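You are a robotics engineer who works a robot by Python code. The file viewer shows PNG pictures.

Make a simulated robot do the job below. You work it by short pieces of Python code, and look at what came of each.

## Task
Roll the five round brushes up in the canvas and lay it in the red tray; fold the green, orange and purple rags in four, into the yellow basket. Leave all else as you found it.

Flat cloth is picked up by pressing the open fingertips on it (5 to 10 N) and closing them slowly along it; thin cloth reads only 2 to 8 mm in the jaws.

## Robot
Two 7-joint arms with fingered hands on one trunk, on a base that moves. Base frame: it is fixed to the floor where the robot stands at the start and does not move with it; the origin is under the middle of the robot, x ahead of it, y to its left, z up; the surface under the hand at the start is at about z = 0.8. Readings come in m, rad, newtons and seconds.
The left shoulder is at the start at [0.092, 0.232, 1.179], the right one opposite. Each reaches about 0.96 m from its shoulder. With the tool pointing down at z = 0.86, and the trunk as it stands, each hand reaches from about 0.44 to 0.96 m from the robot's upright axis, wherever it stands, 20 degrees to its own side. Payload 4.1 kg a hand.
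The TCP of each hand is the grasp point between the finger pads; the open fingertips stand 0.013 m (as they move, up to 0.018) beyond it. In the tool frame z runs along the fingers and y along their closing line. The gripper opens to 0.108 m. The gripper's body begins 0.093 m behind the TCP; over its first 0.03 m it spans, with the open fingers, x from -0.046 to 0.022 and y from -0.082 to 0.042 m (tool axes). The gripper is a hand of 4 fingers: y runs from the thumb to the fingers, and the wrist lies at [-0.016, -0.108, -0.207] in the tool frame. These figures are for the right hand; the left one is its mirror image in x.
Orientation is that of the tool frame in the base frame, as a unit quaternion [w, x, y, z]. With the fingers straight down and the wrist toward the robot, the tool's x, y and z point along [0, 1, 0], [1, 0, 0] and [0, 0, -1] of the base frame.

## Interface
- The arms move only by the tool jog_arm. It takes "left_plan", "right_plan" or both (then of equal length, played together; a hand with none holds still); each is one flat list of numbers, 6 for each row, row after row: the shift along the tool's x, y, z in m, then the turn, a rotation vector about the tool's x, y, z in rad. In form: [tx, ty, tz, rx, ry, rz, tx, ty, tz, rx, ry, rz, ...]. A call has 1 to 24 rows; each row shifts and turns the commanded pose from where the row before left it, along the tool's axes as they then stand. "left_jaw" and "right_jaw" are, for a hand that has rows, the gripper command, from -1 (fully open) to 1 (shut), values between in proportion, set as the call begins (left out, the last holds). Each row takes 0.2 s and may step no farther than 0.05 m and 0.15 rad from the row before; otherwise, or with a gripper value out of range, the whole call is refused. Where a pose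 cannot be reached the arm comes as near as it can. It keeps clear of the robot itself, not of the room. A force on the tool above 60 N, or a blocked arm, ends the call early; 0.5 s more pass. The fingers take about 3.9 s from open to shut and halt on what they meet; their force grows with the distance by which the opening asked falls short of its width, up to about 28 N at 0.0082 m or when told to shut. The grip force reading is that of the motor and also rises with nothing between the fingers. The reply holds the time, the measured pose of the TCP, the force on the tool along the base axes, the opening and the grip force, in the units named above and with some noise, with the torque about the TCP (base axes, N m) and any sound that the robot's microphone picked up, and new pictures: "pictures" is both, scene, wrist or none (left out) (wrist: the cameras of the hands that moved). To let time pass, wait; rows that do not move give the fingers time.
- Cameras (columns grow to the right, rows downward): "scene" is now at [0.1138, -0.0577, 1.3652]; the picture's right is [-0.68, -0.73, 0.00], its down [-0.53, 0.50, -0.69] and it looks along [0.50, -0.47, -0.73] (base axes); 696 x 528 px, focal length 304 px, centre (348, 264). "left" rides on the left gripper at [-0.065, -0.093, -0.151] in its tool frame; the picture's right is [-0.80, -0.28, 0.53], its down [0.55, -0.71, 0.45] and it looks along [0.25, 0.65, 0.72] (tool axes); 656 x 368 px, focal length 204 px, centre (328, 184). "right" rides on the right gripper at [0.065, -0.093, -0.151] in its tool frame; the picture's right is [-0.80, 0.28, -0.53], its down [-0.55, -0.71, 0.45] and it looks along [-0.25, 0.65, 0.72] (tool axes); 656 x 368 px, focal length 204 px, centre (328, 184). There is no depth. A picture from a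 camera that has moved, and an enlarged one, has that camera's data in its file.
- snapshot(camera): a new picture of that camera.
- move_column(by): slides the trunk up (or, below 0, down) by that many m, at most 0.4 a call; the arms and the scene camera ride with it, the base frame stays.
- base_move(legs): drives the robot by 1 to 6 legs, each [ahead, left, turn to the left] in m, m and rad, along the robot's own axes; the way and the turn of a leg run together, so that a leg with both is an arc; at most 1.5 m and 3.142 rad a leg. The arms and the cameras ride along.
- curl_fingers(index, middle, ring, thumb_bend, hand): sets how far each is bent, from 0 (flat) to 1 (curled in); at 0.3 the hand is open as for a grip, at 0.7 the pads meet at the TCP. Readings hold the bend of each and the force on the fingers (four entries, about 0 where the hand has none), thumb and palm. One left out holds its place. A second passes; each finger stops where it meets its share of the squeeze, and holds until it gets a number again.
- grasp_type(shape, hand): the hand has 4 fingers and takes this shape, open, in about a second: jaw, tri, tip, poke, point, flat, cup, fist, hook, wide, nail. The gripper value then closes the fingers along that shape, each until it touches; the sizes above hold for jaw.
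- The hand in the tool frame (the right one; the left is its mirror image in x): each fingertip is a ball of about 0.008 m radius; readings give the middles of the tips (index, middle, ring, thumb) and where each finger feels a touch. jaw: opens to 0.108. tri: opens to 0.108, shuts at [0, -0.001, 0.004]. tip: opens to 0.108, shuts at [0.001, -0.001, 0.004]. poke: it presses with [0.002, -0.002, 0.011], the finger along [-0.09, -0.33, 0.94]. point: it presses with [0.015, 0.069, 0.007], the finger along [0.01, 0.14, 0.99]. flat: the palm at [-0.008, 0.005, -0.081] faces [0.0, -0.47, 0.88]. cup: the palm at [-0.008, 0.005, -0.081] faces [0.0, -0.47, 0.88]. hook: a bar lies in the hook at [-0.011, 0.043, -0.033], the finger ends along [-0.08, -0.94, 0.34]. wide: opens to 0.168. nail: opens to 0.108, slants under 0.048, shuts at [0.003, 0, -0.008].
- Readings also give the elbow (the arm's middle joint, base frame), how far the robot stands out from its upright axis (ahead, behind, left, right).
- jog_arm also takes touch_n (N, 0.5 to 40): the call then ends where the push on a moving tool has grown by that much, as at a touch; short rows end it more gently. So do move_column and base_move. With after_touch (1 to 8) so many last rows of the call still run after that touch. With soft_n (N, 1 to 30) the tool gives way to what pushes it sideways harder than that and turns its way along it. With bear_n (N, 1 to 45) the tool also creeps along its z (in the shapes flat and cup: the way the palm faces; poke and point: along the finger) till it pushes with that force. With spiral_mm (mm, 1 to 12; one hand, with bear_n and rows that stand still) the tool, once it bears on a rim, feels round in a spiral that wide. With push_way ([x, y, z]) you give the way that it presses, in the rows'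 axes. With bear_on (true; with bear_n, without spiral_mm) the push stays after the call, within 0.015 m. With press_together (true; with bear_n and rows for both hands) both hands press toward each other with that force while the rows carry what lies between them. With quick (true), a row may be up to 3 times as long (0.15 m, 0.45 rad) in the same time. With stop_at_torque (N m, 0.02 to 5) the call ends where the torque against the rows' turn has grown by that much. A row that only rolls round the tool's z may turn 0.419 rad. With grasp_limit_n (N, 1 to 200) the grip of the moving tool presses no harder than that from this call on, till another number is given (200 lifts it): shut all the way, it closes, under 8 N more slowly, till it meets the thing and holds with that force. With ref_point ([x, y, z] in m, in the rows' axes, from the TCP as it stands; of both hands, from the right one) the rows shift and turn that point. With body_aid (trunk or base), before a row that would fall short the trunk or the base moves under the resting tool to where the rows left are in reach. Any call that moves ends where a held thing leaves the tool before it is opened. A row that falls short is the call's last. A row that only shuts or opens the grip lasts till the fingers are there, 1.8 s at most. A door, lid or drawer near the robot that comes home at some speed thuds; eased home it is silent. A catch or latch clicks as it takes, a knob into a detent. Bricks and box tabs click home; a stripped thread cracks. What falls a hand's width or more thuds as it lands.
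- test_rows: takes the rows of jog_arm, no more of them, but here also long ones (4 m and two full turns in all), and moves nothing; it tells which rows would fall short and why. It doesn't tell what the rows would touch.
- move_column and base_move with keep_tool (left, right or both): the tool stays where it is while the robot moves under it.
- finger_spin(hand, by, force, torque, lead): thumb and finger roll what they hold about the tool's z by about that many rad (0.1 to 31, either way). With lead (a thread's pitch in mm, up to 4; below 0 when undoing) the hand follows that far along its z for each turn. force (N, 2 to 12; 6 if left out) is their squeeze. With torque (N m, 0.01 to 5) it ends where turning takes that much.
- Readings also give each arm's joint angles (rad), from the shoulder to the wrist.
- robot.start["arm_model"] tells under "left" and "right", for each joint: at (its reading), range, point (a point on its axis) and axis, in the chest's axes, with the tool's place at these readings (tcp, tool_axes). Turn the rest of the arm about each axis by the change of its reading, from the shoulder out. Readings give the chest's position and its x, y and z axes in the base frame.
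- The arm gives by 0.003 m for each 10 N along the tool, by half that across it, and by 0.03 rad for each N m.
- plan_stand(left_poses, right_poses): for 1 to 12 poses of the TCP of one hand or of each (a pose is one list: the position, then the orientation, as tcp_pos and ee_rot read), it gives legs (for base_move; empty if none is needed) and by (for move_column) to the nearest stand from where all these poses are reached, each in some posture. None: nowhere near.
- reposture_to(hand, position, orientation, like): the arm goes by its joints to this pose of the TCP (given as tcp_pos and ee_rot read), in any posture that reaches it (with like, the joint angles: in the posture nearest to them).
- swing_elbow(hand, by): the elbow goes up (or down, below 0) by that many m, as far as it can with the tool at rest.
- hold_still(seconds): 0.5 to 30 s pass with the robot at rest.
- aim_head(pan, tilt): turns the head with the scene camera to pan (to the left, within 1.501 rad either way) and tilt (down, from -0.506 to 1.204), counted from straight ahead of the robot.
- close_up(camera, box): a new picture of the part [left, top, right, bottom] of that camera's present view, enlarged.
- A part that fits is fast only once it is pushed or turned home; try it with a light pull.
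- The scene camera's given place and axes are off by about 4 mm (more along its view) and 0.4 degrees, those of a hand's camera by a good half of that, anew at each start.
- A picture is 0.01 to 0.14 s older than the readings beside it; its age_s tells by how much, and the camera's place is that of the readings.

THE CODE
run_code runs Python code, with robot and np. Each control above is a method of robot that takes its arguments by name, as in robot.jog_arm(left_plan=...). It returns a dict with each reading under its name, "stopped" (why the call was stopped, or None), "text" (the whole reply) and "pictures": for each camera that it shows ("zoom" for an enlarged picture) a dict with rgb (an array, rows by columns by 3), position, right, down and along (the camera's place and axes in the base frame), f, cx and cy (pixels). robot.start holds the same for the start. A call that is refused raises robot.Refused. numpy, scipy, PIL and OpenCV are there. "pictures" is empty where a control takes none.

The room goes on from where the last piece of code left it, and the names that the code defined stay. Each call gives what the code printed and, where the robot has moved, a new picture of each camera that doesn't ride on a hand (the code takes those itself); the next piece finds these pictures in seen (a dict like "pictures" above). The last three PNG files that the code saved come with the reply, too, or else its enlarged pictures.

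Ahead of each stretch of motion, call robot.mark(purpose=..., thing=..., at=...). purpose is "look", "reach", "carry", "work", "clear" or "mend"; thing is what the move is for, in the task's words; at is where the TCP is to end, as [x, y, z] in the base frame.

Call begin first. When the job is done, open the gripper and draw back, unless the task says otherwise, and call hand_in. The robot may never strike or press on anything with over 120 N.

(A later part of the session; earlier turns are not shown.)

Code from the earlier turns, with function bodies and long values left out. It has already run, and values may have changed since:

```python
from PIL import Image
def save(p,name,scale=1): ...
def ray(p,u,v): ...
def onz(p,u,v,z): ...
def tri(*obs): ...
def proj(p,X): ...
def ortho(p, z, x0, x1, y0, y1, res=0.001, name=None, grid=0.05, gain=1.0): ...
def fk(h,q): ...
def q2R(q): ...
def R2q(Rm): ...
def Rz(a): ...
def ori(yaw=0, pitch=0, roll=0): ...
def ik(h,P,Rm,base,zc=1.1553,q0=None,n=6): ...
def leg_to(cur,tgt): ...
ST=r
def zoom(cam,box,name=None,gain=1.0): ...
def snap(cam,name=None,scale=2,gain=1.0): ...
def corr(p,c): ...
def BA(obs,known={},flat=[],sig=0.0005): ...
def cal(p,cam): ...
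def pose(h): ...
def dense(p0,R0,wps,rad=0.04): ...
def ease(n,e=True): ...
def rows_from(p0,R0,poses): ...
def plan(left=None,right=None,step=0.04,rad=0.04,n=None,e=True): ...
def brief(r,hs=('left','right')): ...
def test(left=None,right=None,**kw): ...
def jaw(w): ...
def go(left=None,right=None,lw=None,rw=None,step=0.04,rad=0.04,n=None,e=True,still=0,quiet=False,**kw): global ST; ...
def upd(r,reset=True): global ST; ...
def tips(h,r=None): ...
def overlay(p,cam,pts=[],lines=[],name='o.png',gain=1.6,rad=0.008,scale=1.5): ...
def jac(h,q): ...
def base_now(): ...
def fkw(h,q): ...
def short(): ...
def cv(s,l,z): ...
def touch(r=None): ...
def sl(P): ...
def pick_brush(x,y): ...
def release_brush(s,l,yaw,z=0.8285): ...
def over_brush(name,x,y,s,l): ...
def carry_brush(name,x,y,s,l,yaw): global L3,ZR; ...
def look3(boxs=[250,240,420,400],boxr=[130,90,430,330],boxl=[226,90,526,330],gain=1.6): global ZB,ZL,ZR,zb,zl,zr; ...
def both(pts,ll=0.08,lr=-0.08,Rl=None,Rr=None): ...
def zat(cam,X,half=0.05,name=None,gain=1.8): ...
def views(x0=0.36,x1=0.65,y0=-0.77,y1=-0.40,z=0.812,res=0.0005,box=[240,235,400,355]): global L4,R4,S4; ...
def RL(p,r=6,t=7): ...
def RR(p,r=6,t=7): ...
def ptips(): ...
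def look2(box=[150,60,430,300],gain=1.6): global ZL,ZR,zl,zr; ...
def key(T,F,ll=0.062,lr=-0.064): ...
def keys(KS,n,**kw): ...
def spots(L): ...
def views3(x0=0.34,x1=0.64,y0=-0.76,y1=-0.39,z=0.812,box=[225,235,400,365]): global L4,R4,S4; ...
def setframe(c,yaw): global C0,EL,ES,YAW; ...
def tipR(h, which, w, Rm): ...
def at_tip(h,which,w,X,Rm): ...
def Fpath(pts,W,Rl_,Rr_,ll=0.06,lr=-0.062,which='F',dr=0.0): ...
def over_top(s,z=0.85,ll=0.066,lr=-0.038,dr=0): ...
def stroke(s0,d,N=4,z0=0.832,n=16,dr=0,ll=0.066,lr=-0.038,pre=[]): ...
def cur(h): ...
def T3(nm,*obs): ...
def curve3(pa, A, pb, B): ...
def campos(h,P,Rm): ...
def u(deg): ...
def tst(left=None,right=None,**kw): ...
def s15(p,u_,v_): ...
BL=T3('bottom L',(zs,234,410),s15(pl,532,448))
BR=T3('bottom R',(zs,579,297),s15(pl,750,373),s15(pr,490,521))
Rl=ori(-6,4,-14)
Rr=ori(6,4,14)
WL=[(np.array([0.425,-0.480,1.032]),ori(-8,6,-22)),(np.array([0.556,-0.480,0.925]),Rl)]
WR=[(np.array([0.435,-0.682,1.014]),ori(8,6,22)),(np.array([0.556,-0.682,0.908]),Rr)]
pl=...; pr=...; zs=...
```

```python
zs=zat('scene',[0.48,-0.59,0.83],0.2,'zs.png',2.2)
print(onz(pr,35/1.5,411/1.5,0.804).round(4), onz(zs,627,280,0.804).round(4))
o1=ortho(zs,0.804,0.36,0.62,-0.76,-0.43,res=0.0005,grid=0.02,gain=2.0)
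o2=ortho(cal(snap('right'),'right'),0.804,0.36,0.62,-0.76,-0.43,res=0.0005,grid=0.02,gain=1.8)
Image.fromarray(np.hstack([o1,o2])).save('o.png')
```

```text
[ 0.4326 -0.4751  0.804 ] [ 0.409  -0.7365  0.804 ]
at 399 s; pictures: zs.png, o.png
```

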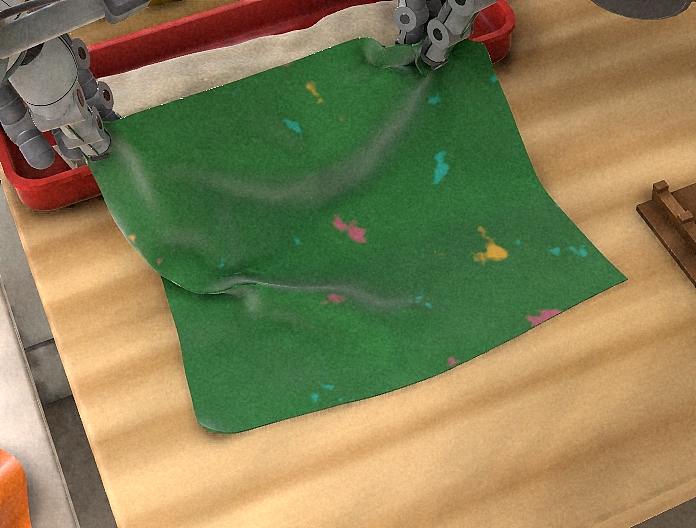

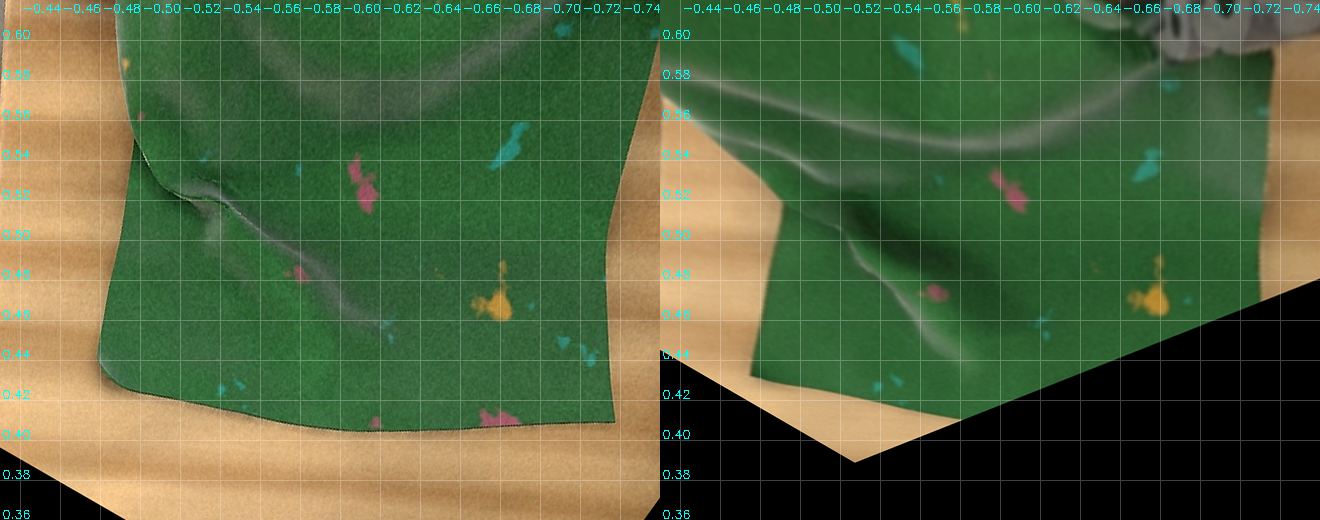

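```python
WL=[(np.array([0.588,-0.482,0.912]),Rl),(np.array([0.55,-0.486,0.905]),ori(-6,8,-10)),(np.array([0.492,-0.488,0.865]),ori(-6,14,-8))]
WR=[(np.array([0.585,-0.687,0.895]),Rr),(np.array([0.55,-0.691,0.888]),ori(6,8,10)),(np.array([0.497,-0.693,0.855]),ori(6,14,8))]
go(left=WL[:1],right=WR[:1],n=4,quiet=True)
zs0=zat('scene',[0.48,-0.59,0.83],0.2,'zs0.png',2.2)
go(left=WL[1:],right=WR[1:],n=8,rad=0.03)
zs=zat('scene',[0.48,-0.59,0.83],0.2,'zs.png',2.2)
o1=ortho(zs,0.804,0.36,0.62,-0.78,-0.43,res=0.0005,grid=0.02,gain=2.0)
o2=ortho(cal(snap('right'),'right'),0.804,0.36,0.62,-0.78,-0.43,res=0.0005,grid=0.02,gain=1.8)
Image.fromarray(np.hstack([o1,o2])).save('o.png')
```

```text
left p [0.4924, -0.4889, 0.8655] F [0.3, -0.3, 1.1] w 0.0 g 15.0 ff [0.1, 0.0, 0.0, 0.1, 0.0, 0.0] q [ 1.49  0.62 -1.7   1.86 -2.64  1.31 -1.05] el [0.413, -0.159, 1.227]
right p [0.4968, -0.6931, 0.8549] F [-0.1, 0.4, 0.5] w 0.0 g 14.6 ff [0.0, 0.0, 0.0, 0.1, 0.1, 0.0] q [ 0.78  0.96 -1.16  1.86  0.4  -0.65  1.12] el [0.055, -0.927, 1.07]
  > left joints allow a turn about the tool's z of: [2.793, -5.585]
  > right joints allow a turn about the tool's z of: [2.269, -5.76]
at 403 s; pictures: scene, zs0.png, zs.png, o.png
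```

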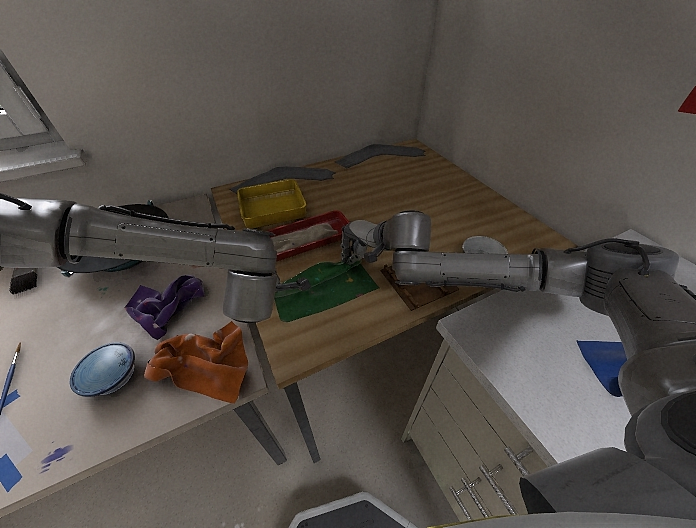

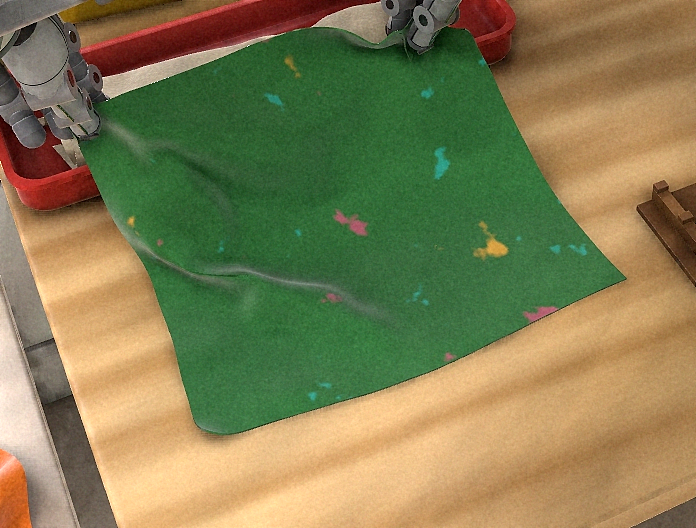

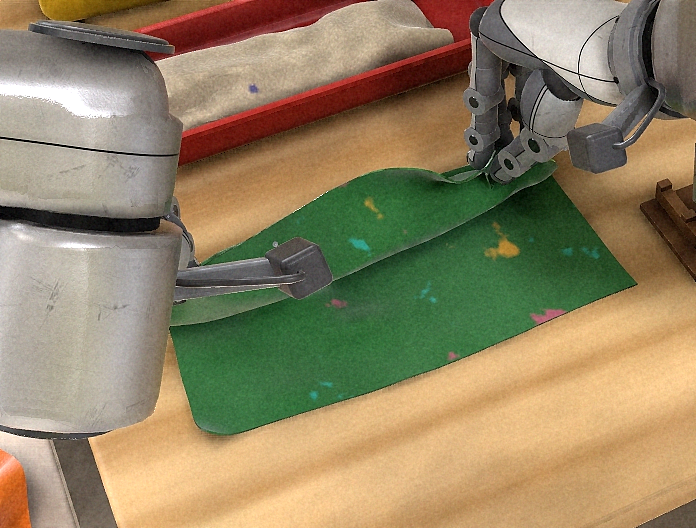

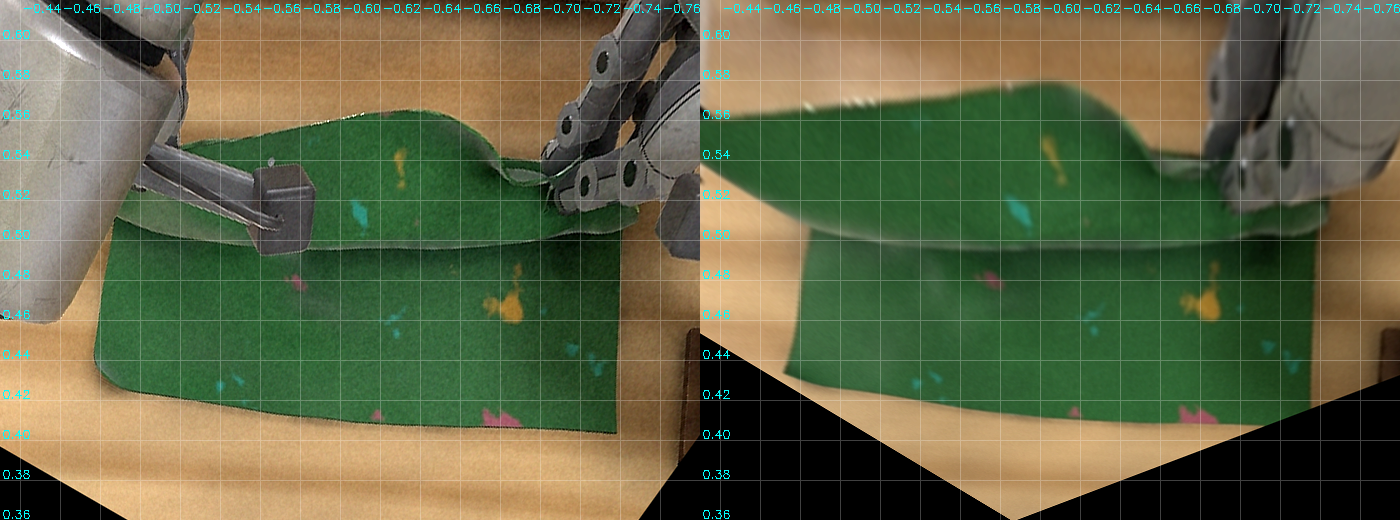

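```python
Rl=ori(-6,20,-8);Rr=ori(2,18,8)
WL=[(np.array([0.448,-0.488,0.848]),Rl),(np.array([0.440,-0.488,0.823]),Rl)]
WR=[(np.array([0.446,-0.697,0.846]),Rr),(np.array([0.438,-0.698,0.823]),Rr)]
go(left=WL,right=WR,n=7,rad=0.015)
X=[0.46,-0.6,0.81]
zl=zat('left',[0.45,-0.66,0.81],0.12,'zl.png',2.0); zr=zat('right',[0.45,-0.54,0.81],0.12,'zr.png',2.0)
```

```text
left p [0.4398, -0.4883, 0.8233] F [0.0, 0.4, 0.8] w 0.0 g 14.8 ff [0.0, 0.0, 0.0, 0.0, 0.0, 0.0] q [ 1.4   0.5  -1.77  1.94 -2.84  1.53 -0.91] el [0.408, -0.191, 1.176]
right p [0.441, -0.6969, 0.8303] F [-1.6, 0.1, 0.4] w 0.0 g 15.5 ff [0.1, 0.0, 0.1, 0.0, 0.0, 0.1] q [ 0.53  0.96 -1.04  1.95  0.09 -0.67  1.24] el [-0.01, -0.927, 1.023]
  > left joints allow a turn about the tool's z of: [0.349, -5.411]
  > right joints allow a turn about the tool's z of: [1.745, -5.585]
  > the right forearm leant on something, up to 48 N
  > hardest press of base, trunk or arm so far: 48 N
at 405 s; hardest press of base, trunk or arm so far: 48 N; pictures: scene, zl.png, zr.png
```

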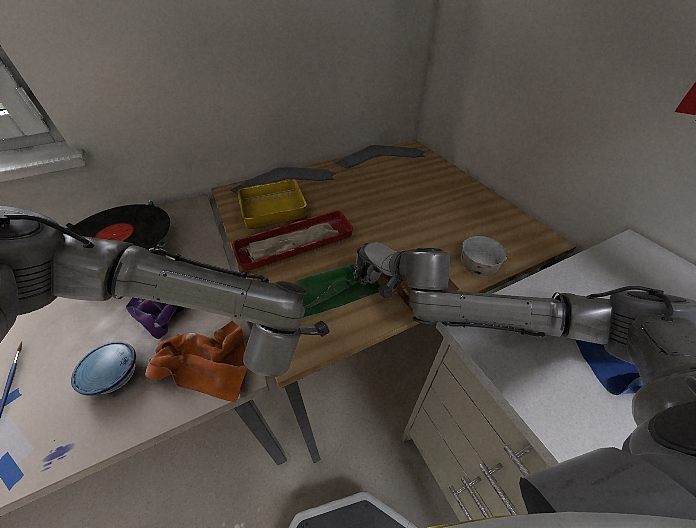

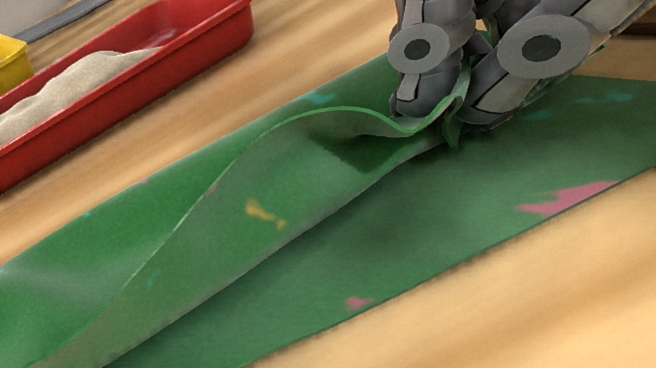

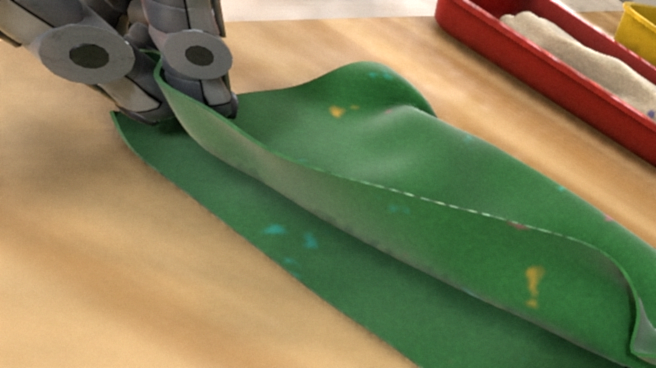

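```python
robot.mark(purpose='mend',thing='right elbow off the counter',at=[0.438,-0.698,0.823])
upd(robot.swing_elbow(hand='right',by=0.09)); brief(ST)
zb=zat('scene',[0.0,-0.95,0.92],0.25,'zb.png',1.4)
```

```text
left p [0.4417, -0.4866, 0.8231] F [-0.2, -0.8, 0.5] w 0.0 g 14.9 ff [0.1, 0.1, 0.0, 0.0, 0.0, 0.0] q [ 1.4   0.5  -1.77  1.95 -2.83  1.54 -0.91] el [0.408, -0.189, 1.177]
right p [0.4427, -0.691, 0.8303] F [-1.0, -0.1, -0.1] w 0.0 g 15.1 ff [0.0, 0.0, 0.1, 0.1, 0.0, 0.0] q [ 0.62  1.01 -1.18  1.95  0.   -0.65  1.41] el [0.005, -0.938, 1.051]
STOPPED: stopped (right hand): the arm was blocked (forearm on something outside); the commanded pose is now the measured one
  > right hand out of reach, approached as far as the arm can: row 1
  > the right forearm leant on something, up to 61 N
  > hardest press of base, trunk or arm so far: 61 N
  > stops so far: 1
  > stopped (right hand): the arm was blocked (forearm on something outside); the commanded pose is now the measured one
at 407 s; hardest press of base, trunk or arm so far: 61 N; pictures: scene, zb.png
```

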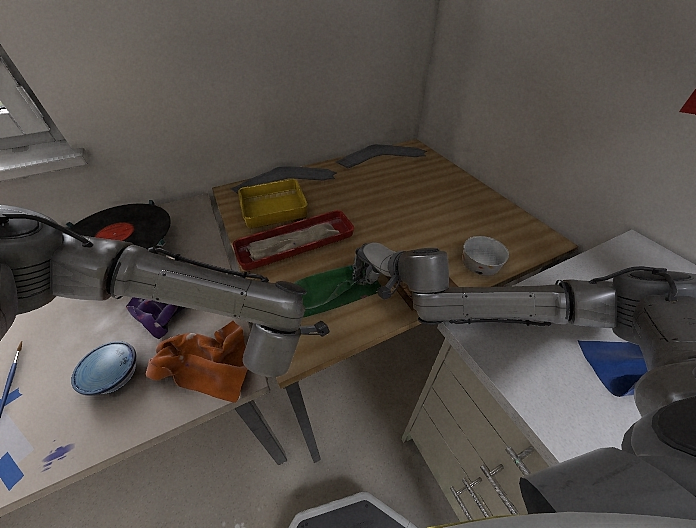

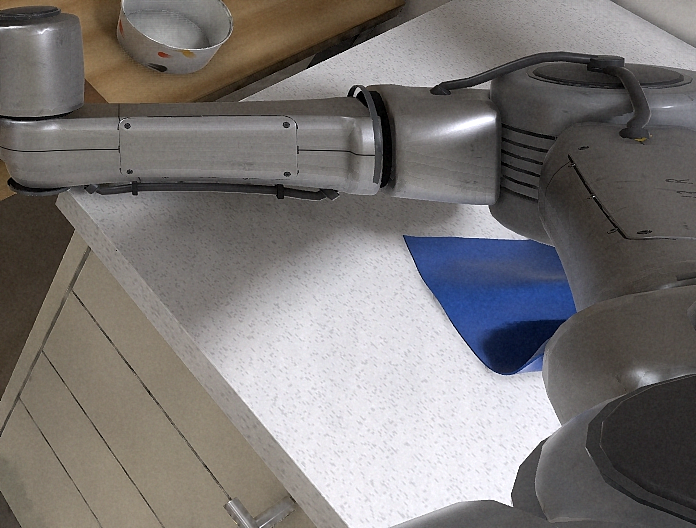

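```python
Rr=ori(2,-2,8)
go(right=[(np.array([0.441,-0.695,0.834]),Rr)],n=5)
print(ST['text'])
```

```text
right p [0.4393, -0.6981, 0.8305] F [-0.4, 1.2, -0.3] w 0.0 g 15.0 ff [0.0, 0.0, 0.0, 0.1, 0.1, 0.1] q [ 0.98  1.05 -1.42  1.96  0.64 -0.78  1.23] el [0.074, -0.941, 1.136]
  > right joints allow a turn about the tool's z of: [2.094, -0.524]
  > the right forearm leant on something, up to 19 N
  > hardest press of base, trunk or arm so far: 61 N
  > stops so far: 1
clock: 408.8
left_tcp_pos: [0.441, -0.4879, 0.8226]
left_ee_rot: [0.173, 0.738, 0.649, 0.065]
left_contact_force: [0.4, -0.3, 0.7]
left_torque: [0.04, 0.03, 0.14]
left_grip_width: 0.0
left_gripper_force: 15.6
left_shape: jaw
left_bend: [0.69, 0.72, 0.72, 0.7]
left_finger forces: [0.0, 0.0, 0.0, 0.0, 0.0, 0.0]
left_fingertips: [[-0.0106, 0.0031, 0.0048], [0.01, -0.0004, 0.0044], [0.0269, 0.0001, 0.0002], [-0.0012, -0.0048, 0.0035]]
left_joint angles: [1.401, 0.504, -1.768, 1.951, -2.836, 1.538, -0.908]
left_elbow: [0.408, -0.189, 1.177]
right_tcp_pos: [0.4393, -0.6981, 0.8305]
right_ee_rot: [-0.064, 0.694, 0.716, 0.035]
right_contact_force: [-0.4, 1.2, -0.3]
right_torque: [0.13, -0.17, -0.24]
right_grip_width: 0.0
right_gripper_force: 15.0
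right_shape: jaw
right_bend: [0.7, 0.71, 0.72, 0.69]
right_finger forces: [0.0, 0.0, 0.0, 0.1, 0.1, 0.1]
right_fingertips: [[0.0079, 0.0016, 0.0038], [-0.0108, 0.0021, 0.0046], [-0.0274, -0.0001, -0.0002], [0.0014, -0.0097, 0.0046]]
right_joint angles: [0.977, 1.054, -1.422, 1.958, 0.641, -0.777, 1.232]
right_elbow: [0.074, -0.941, 1.136]
right joints allow a turn about the tool's z of: [2.094, -0.524]
the right forearm leant on something, up to 19 N
trunk travel left (down, up): [-0.719, 0.221]
robot x, y, heading: [-0.1216, -0.3577, -0.266]
stands out: [0.69, 0.29, 0.37, 0.59]
chest position: [-0.1158, -0.3594, 1.2123]
chest axes: [[0.9655, -0.2604, -0.0043], [0.2604, 0.9655, 0.0011], [0.0039, -0.0022, 1.0]]
head pan, tilt: [-0.258, 0.801]
hardest press of base, trunk or arm so far: 61 N
stops so far: 1
at 409 s; hardest press of base, trunk or arm so far: 61 N; pictures: scene
```

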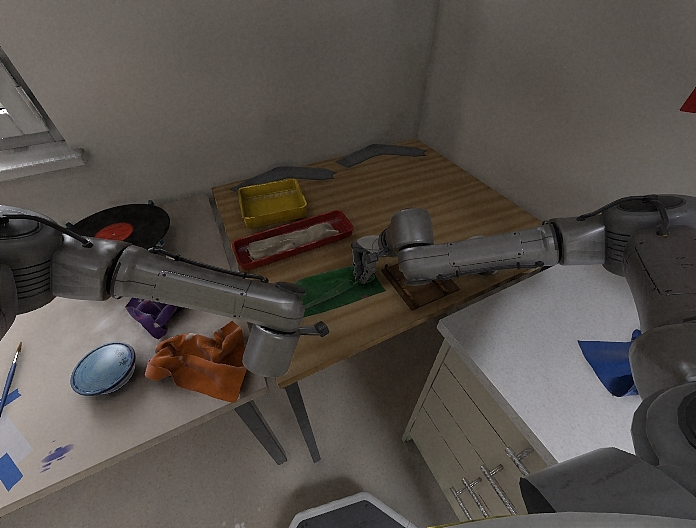

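```python
def wrist(h,P,Rm): return np.array(P)+Rm@np.array([-0.016*(1 if h=='right' else -1),-0.108,-0.207])
_go=go
def go(left=None,right=None,force=False,**kw):
    if right is not None and not force:
        PS,n=plan(None,right,rad=kw.get('rad',0.04))
        for P,Rm in PS['right']:
            w=wrist('right',P,Rm)
            if w[2]<1.015 and w[0]<0.40 and w[1]<-0.62:
                raise RuntimeError('right wrist too near the counter: %s'%w.round(3))
    return _go(left=left,right=right,**kw)
print(wrist('right',*pose('right')), wrist('right',[0.441,-0.697,0.83],ori(2,18,8)))
zl=zat('left',[0.45,-0.66,0.81],0.12,'zl.png',2.0); zr=zat('right',[0.45,-0.54,0.81],0.12,'zr.png',2.0); zs=zat('scene',[0.46,-0.62,0.81],0.16,'zs.png',2.2)
```

```text
[ 0.3408 -0.7464  1.0372] [ 0.2773 -0.7474  0.9895]
at 409 s; hardest press of base, trunk or arm so far: 61 N; pictures: zl.png, zr.png, zs.png
```

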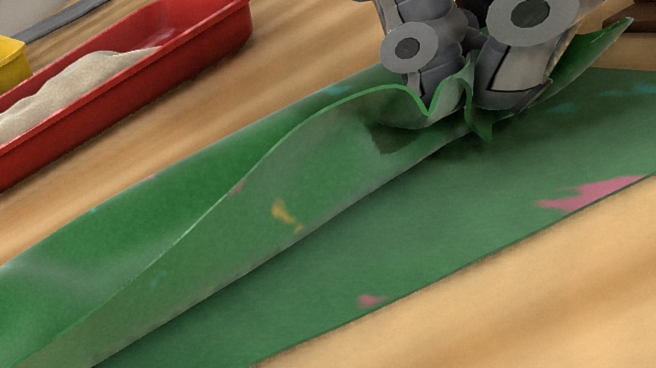

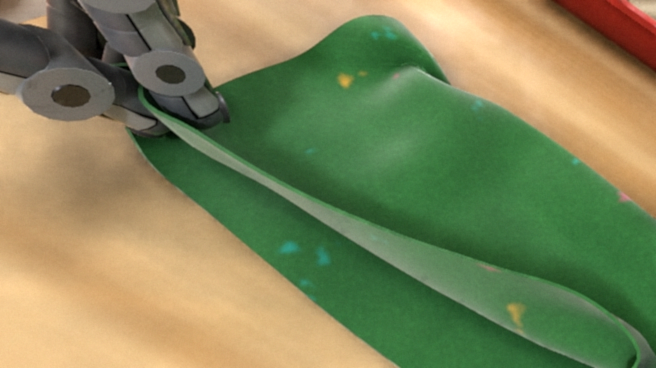

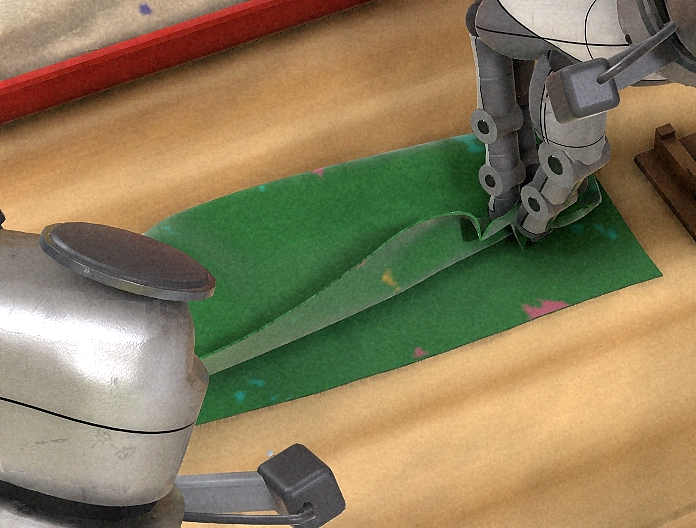

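```python
robot.mark(purpose='clear',thing='the green rag',at=[0.42,-0.70,0.90])
Rr=ori(2,-3,8); Rl=ori(-6,20,-8)
go(right=[(np.array([0.414,-0.700,0.833]),Rr)],left=[(np.array([0.424,-0.487,0.829]),Rl)],rw=0.036,lw=0.024,n=7,e=False,quiet=True)
zs0=zat('scene',[0.46,-0.62,0.81],0.16,'zs0.png',2.2)
go(right=[(np.array([0.408,-0.700,0.865]),Rr),(np.array([0.43,-0.69,0.91]),ori(20,-3,6))],left=[(np.array([0.418,-0.487,0.86]),Rl),(np.array([0.42,-0.44,0.92]),ori(-10,5,-8))],rw=0.056,n=8,rad=0.03)
zs=zat('scene',[0.47,-0.6,0.81],0.19,'zs.png',2.2)
o1=ortho(zs,0.808,0.36,0.60,-0.78,-0.43,res=0.0005,grid=0.02,gain=2.0)
o2=ortho(cal(snap('left'),'left'),0.808,0.36,0.60,-0.78,-0.43,res=0.0005,grid=0.02,gain=1.8)
Image.fromarray(np.hstack([o1,o2])).save('o.png')
```

```text
left p [0.4195, -0.4404, 0.9205] F [-0.8, -1.2, -0.1] w 0.0248 g 0.1 ff [0.0, 0.1, 0.1, 0.0, 0.1, 0.1] q [ 1.58  0.8  -1.66  2.14 -2.42  1.29 -1.11] el [0.406, -0.102, 1.28]
right p [0.4298, -0.69, 0.9099] F [-0.2, 0.3, -1.7] w 0.0554 g 0.0 ff [0.0, 0.0, 0.0, 0.1, 0.1, 0.1] q [ 1.21  1.16 -1.49  2.05  1.03 -0.7   0.81] el [0.079, -0.95, 1.216]
  > left joints allow a turn about the tool's z of: [2.793, -5.061]
  > right joints allow a turn about the tool's z of: [2.269, -3.491]
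  > hardest press of base, trunk or arm so far: 61 N
  > stops so far: 1
at 414 s; hardest press of base, trunk or arm so far: 61 N; pictures: scene, zs0.png, zs.png, o.png
```

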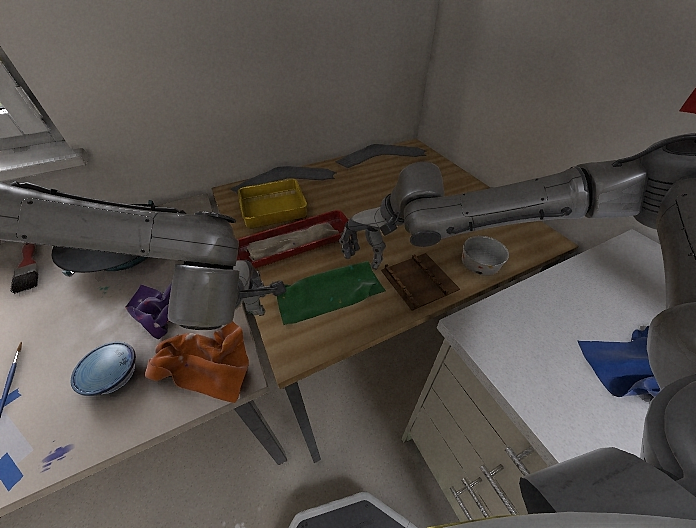

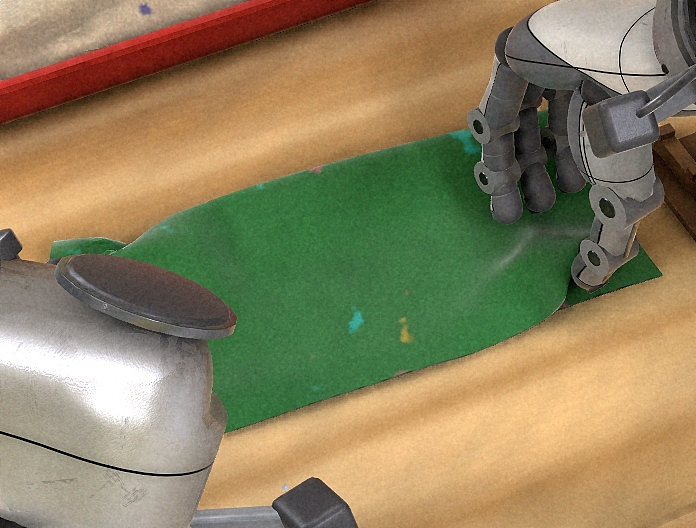

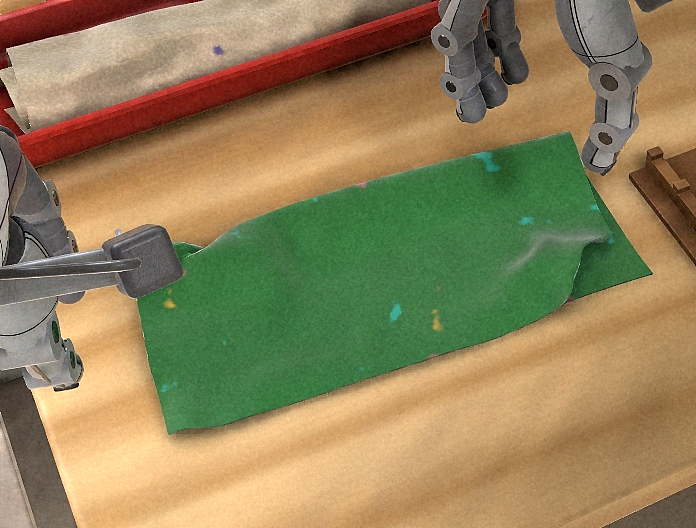

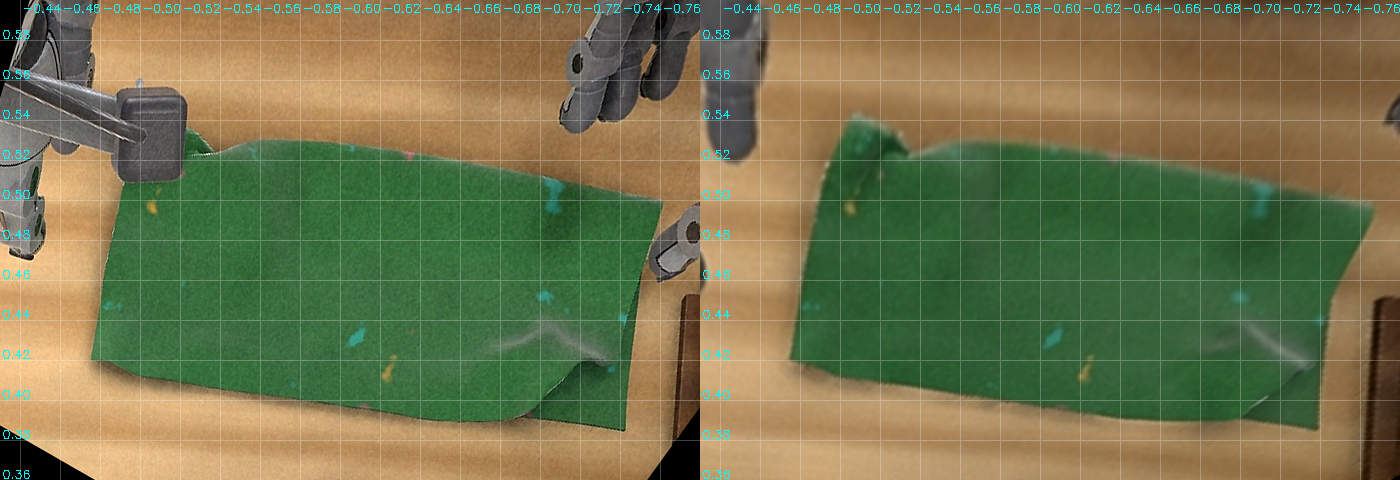

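```python
Rm_=ori(81.5,1.5,4)
Pm=np.array([0.461,-0.6165,0.8195])
W=[(Pm+[0,0,0.06],Rm_),(Pm,Rm_)]
if tst(right=W+[(Pm+[0,0,0.16],ori(60,1,4)),(np.array([0.6,-0.6,0.98]),ori(-9,10,0))]):
    robot.mark(purpose='reach',thing='the green rag (middle)',at=[float(v) for v in Pm])
    go(right=W,rw=0.056,n=11,rad=0.03)
    print(tips('right').round(4))
    zl=zat('left',Pm,0.16,'zl.png',2.0)
```

```text
25 rows: ok
right p [0.4604, -0.6169, 0.8197] F [-0.2, -0.3, 1.9] w 0.0554 g 0.1 ff [0.0, 0.0, 0.1, 0.0, 0.1, 0.0] q [ 1.19  0.78 -1.37  1.5   2.   -0.92 -0.98] el [0.18, -0.865, 1.15]
  > right joints allow a turn about the tool's z of: [0.349, -2.269]
  > hardest press of base, trunk or arm so far: 61 N
  > stops so far: 1
[[ 0.4572 -0.5806  0.8163]
 [ 0.4752 -0.5831  0.8159]
 [ 0.4934 -0.5854  0.8178]
 [ 0.4581 -0.6524  0.8165]]
at 416 s; hardest press of base, trunk or arm so far: 61 N; pictures: scene, zl.png
```

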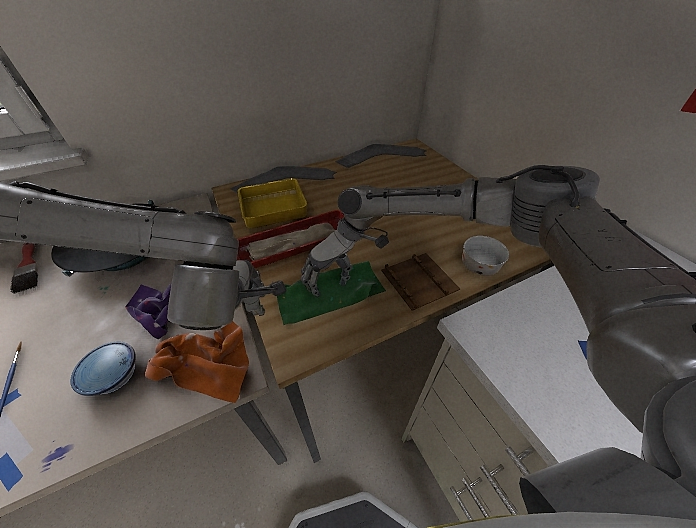

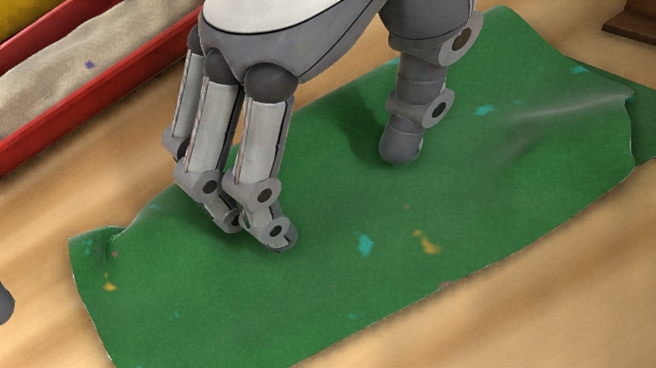

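```python
robot.mark(purpose='work',thing='the green rag (second fold)',at=[0.458,-0.616,0.96])
go(right=[(Pm+[-0.003,0.0,-0.004],Rm_)],n=4,bear_n=9,quiet=True)
print(tips('right').round(4),ST['right_contact_force'],ST['right_finger forces'])
go(right=[cur('right')],rw=0.0,n=12,bear_n=9,grasp_limit_n=15)
print(tips('right').round(4))
zl=zat('left',Pm,0.16,'zl.png',2.0); zs=zat('scene',[0.47,-0.6,0.81],0.17,'zs.png',2.2)
```

```text
[[ 0.4561 -0.5798  0.8111]
 [ 0.4734 -0.583   0.8095]
 [ 0.4923 -0.5846  0.8129]
 [ 0.4575 -0.6528  0.8101]] [1.6, -0.7, 8.7] [0.0, 0.1, 0.1, 0.1, 0.0, 0.1]
right p [0.4587, -0.6167, 0.8146] F [-0.1, -1.1, 9.3] w 0.0001 g 15.4 ff [0.1, 0.0, 0.0, 0.0, 0.0, 0.0] q [ 1.18  0.77 -1.36  1.5   2.   -0.91 -0.98] el [0.178, -0.866, 1.145]
  > right joints allow a turn about the tool's z of: [0.349, -2.269]
  > hardest press of base, trunk or arm so far: 61 N
  > stops so far: 1
[[ 0.4556 -0.6184  0.8118]
 [ 0.4683 -0.6182  0.8102]
 [ 0.4871 -0.6197  0.8122]
 [ 0.4571 -0.6341  0.8107]]
at 423 s; hardest press of base, trunk or arm so far: 61 N; pictures: scene, zl.png, zs.png
```

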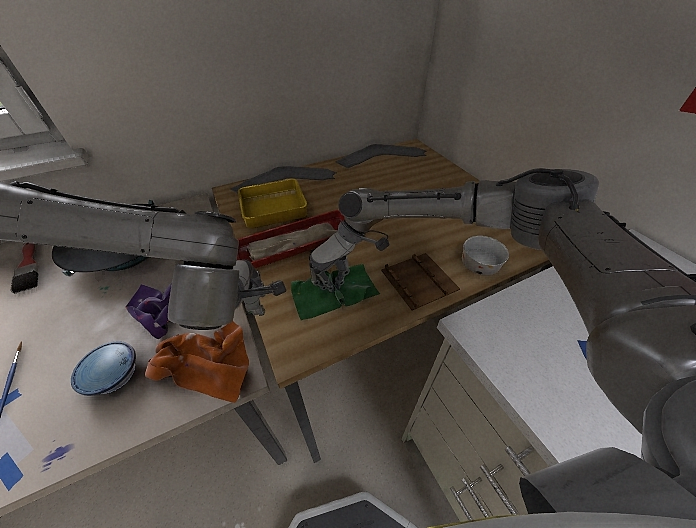

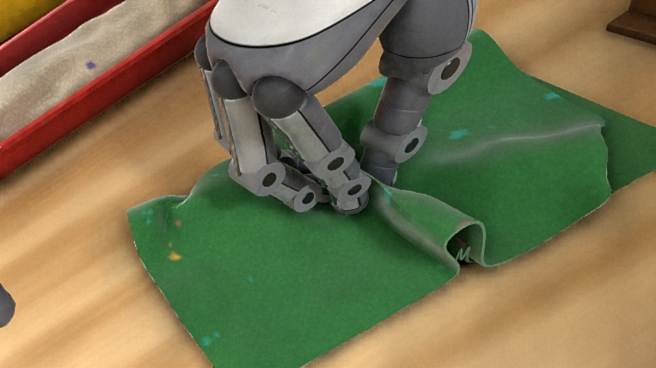

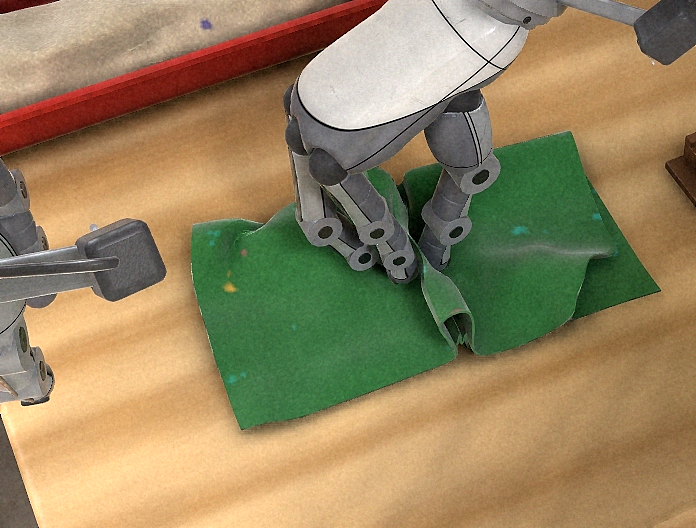

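```python
p,Rm=cur('right')
go(right=[(np.array([0.459,-0.619,0.875]),Rm_)],n=6)
zl=zat('left',[0.46,-0.62,0.84],0.14,'zl.png',2.0); zs=zat('scene',[0.46,-0.61,0.83],0.15,'zs.png',2.2)
```

```text
right p [0.4579, -0.6195, 0.8711] F [-0.4, 0.3, 0.3] w 0.0 g 15.4 ff [0.0, 0.0, 0.0, 0.0, 0.1, 0.0] q [ 1.25  0.84 -1.34  1.58  2.04 -0.94 -0.92] el [0.172, -0.88, 1.178]
  > right joints allow a turn about the tool's z of: [0.524, -2.443]
  > hardest press of base, trunk or arm so far: 61 N
  > stops so far: 1
at 425 s; hardest press of base, trunk or arm so far: 61 N; pictures: scene, zl.png, zs.png
```

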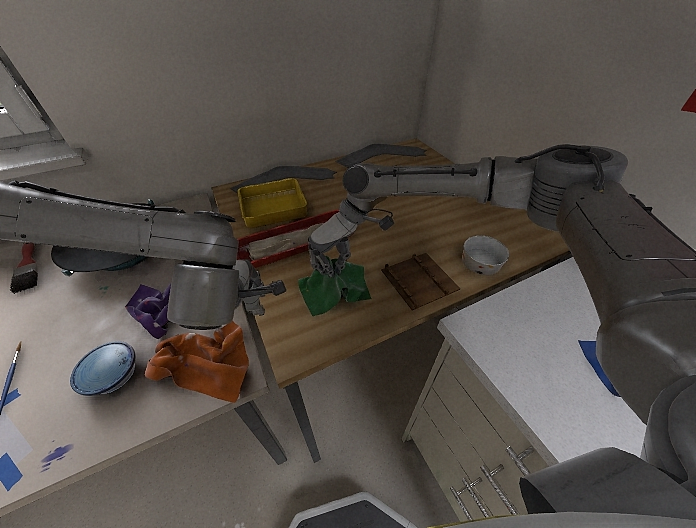

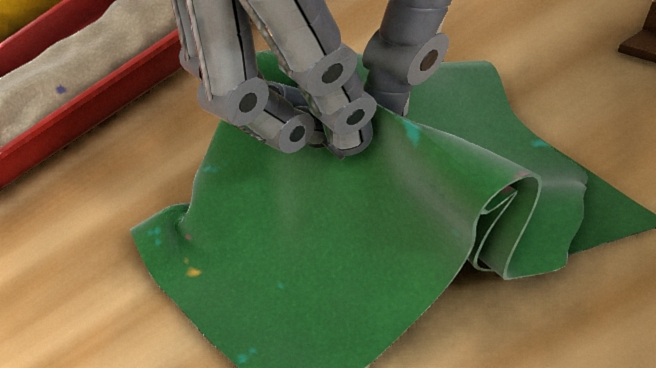

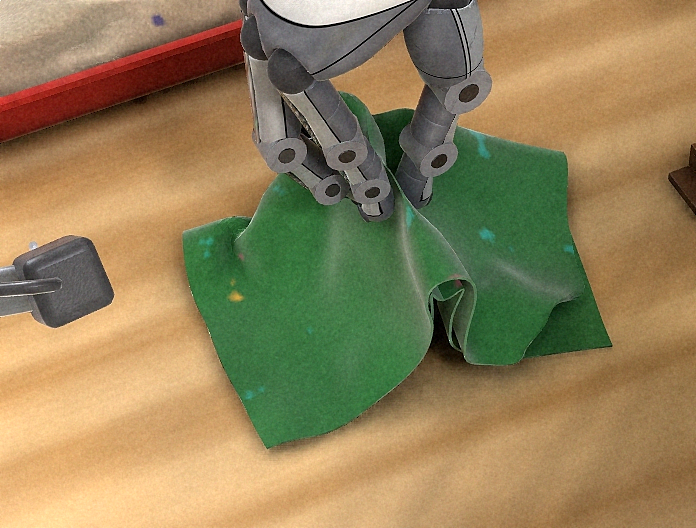

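```python
robot.mark(purpose='carry',thing='the green rag',at=[0.92,-0.62,0.84])
W=[(np.array([0.459,-0.619,0.95]),ori(80,1,4)),(np.array([0.52,-0.615,0.99]),ori(-9,5,3))]
if tst(right=W):
    go(right=W,n=17,rad=0.03)
    zs=zat('scene',[0.52,-0.615,0.92],0.13,'zs.png',2.2); pl=cal(snap('left','l.png',1.5,1.8),'left'); pr=cal(snap('right','r.png',1.5,1.8),'right')
```

```text
15 rows: ok
right p [0.5202, -0.6151, 0.9906] F [-0.6, 0.3, -0.5] w 0.0 g 14.8 ff [0.0, 0.1, 0.1, 0.0, 0.1, 0.0] q [ 1.35  0.89 -1.44  2.    0.71 -1.17  1.53] el [0.171, -0.885, 1.219]
  > right joints allow a turn about the tool's z of: [1.745, -0.873]
  > hardest press of base, trunk or arm so far: 61 N
  > stops so far: 1
at 430 s; hardest press of base, trunk or arm so far: 61 N; pictures: scene, zs.png, l.png, r.png
```

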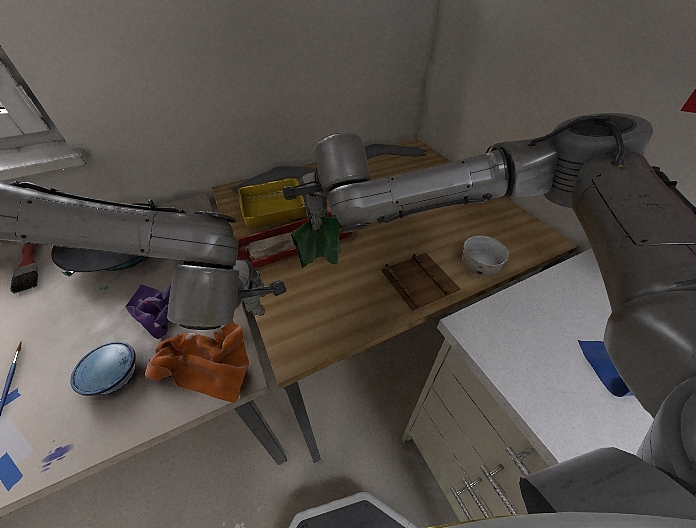

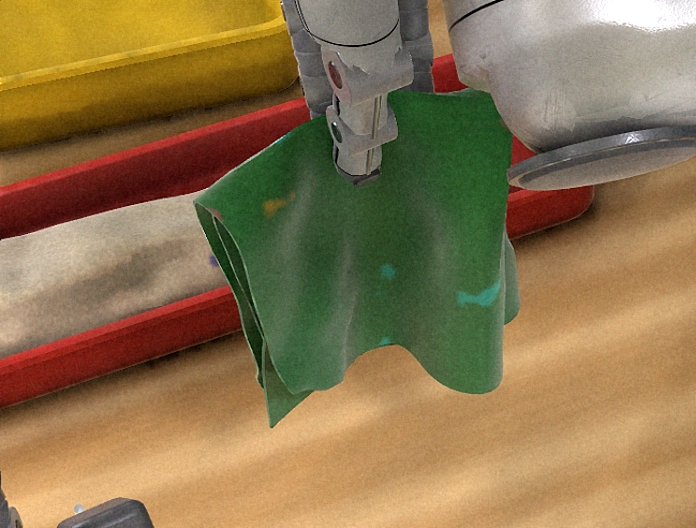

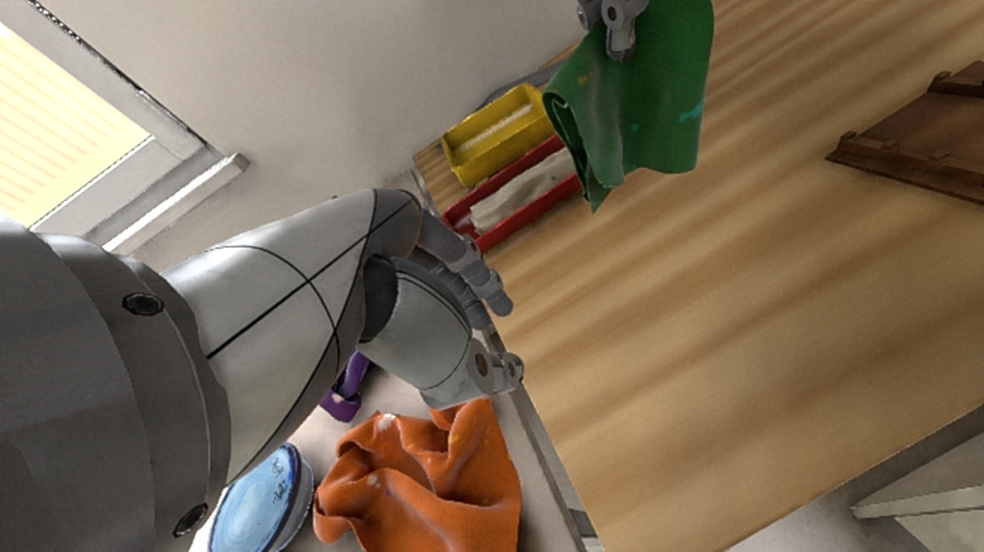

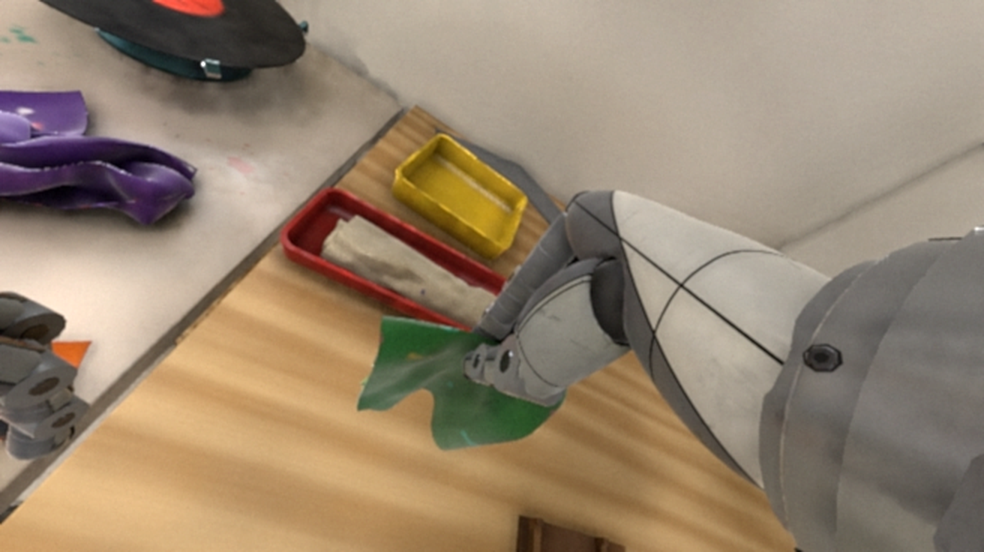

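```python
X=[0.51,-0.575,0.92]
zs=zat('scene',X,0.075,'zs.png',2.6); zl=zat('left',X,0.09,'zl.png',2.2); zr=zat('right',X,0.09,'zr.png',2.2)
```

```text
at 430 s; hardest press of base, trunk or arm so far: 61 N; pictures: zs.png, zl.png, zr.png
```

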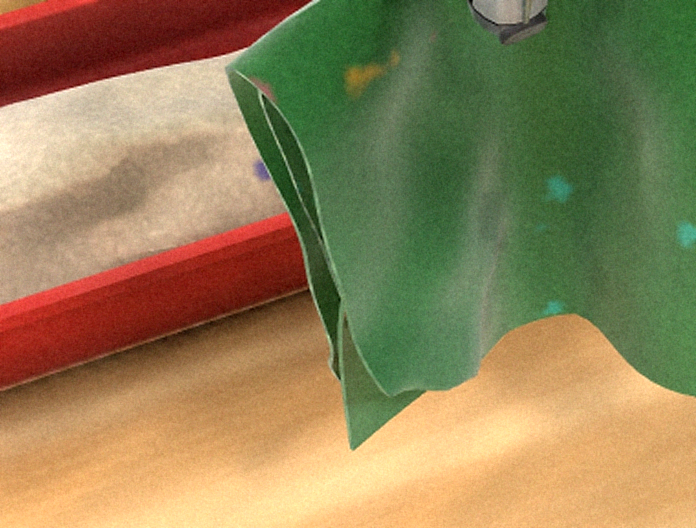

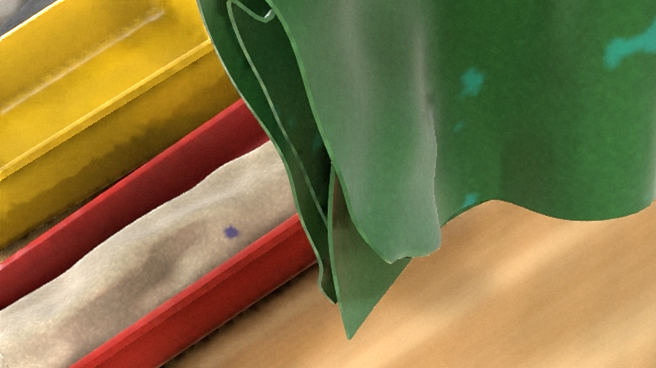

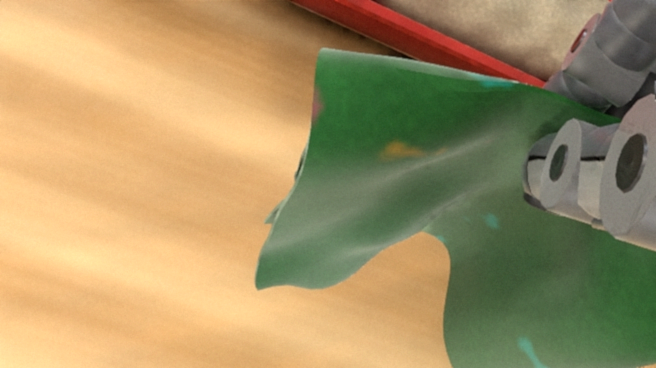

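```python
T3('outer near',(zs,390,397),(zl,390,263),(zr,256,289))
T3('second',(zs,353,450),(zl,349,339))
T3('far',(zs,339,381),(zl,337,303))
T3('crease end',(zs,228,68),(zr,320,48))
print(tips('right').round(4), ST['robot x, y, heading'])
```

```text
outer near [ 0.4823 -0.5693  0.9089] sl (0.4823, -0.5693) err [0.0006, 0.0009, 0.0015]
second [ 0.5139 -0.5699  0.863 ] sl (0.5139, -0.5699) err [0.0, 0.0]
far [ 0.5263 -0.5743  0.8699] sl (0.5263, -0.5743) err [0.0021, 0.0021]
crease end [ 0.5099 -0.5548  0.9861] sl (0.5099, -0.5548) err [0.0009, 0.0009]
[[ 0.5187 -0.6121  0.9877]
 [ 0.5188 -0.6248  0.9863]
 [ 0.517  -0.6435  0.9885]
 [ 0.5022 -0.6126  0.9857]] [-0.1216, -0.3577, -0.266]
at 430 s; hardest press of base, trunk or arm so far: 61 N; pictures: none, as the robot has not moved
```

```python
Rl=ori(0,0,-68)
WL=[(np.array([0.49,-0.515,0.915]),Rl)]
WR=[(np.array([0.52,-0.615,1.03]),ori(-9,5,3))]
WL=[(np.array([0.49,-0.515,0.945]),Rl)]
if tst(left=WL+[(np.array([0.49,-0.585,0.955]),Rl),(np.array([0.49,-0.575,0.90]),Rl)],right=WR):
    robot.mark(purpose='mend',thing='the green rag (tucked corner)',at=[0.49,-0.58,0.95])
    go(left=WL,right=WR,lw=0.024,n=11)
    X=[0.50,-0.58,0.945]
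    zs=zat('scene',X,0.1,'zs.png',2.6); zl=zat('left',X,0.08,'zl.png',2.4)
```

```text
13 rows: ok
left p [0.4893, -0.5156, 0.9445] F [1.9, 1.4, 2.8] w 0.0248 g 0.0 ff [0.1, 0.1, 0.1, 0.0, 0.0, 0.0] q [ 0.71  0.81 -0.86  1.95 -2.87  0.62 -0.97] el [0.316, 0.013, 1.029]
right p [0.5194, -0.6151, 1.0292] F [-0.6, -0.1, -0.9] w 0.0 g 15.2 ff [0.0, 0.0, 0.0, 0.0, 0.0, 0.0] q [ 1.41  0.92 -1.4   2.02  0.79 -1.2   1.5 ] el [0.169, -0.887, 1.241]
  > left joints allow a turn about the tool's z of: [2.618, -6.283]
  > right joints allow a turn about the tool's z of: [1.745, -3.84]
  > hardest press of base, trunk or arm so far: 61 N
  > stops so far: 1
at 433 s; hardest press of base, trunk or arm so far: 61 N; pictures: scene, zs.png, zl.png
```

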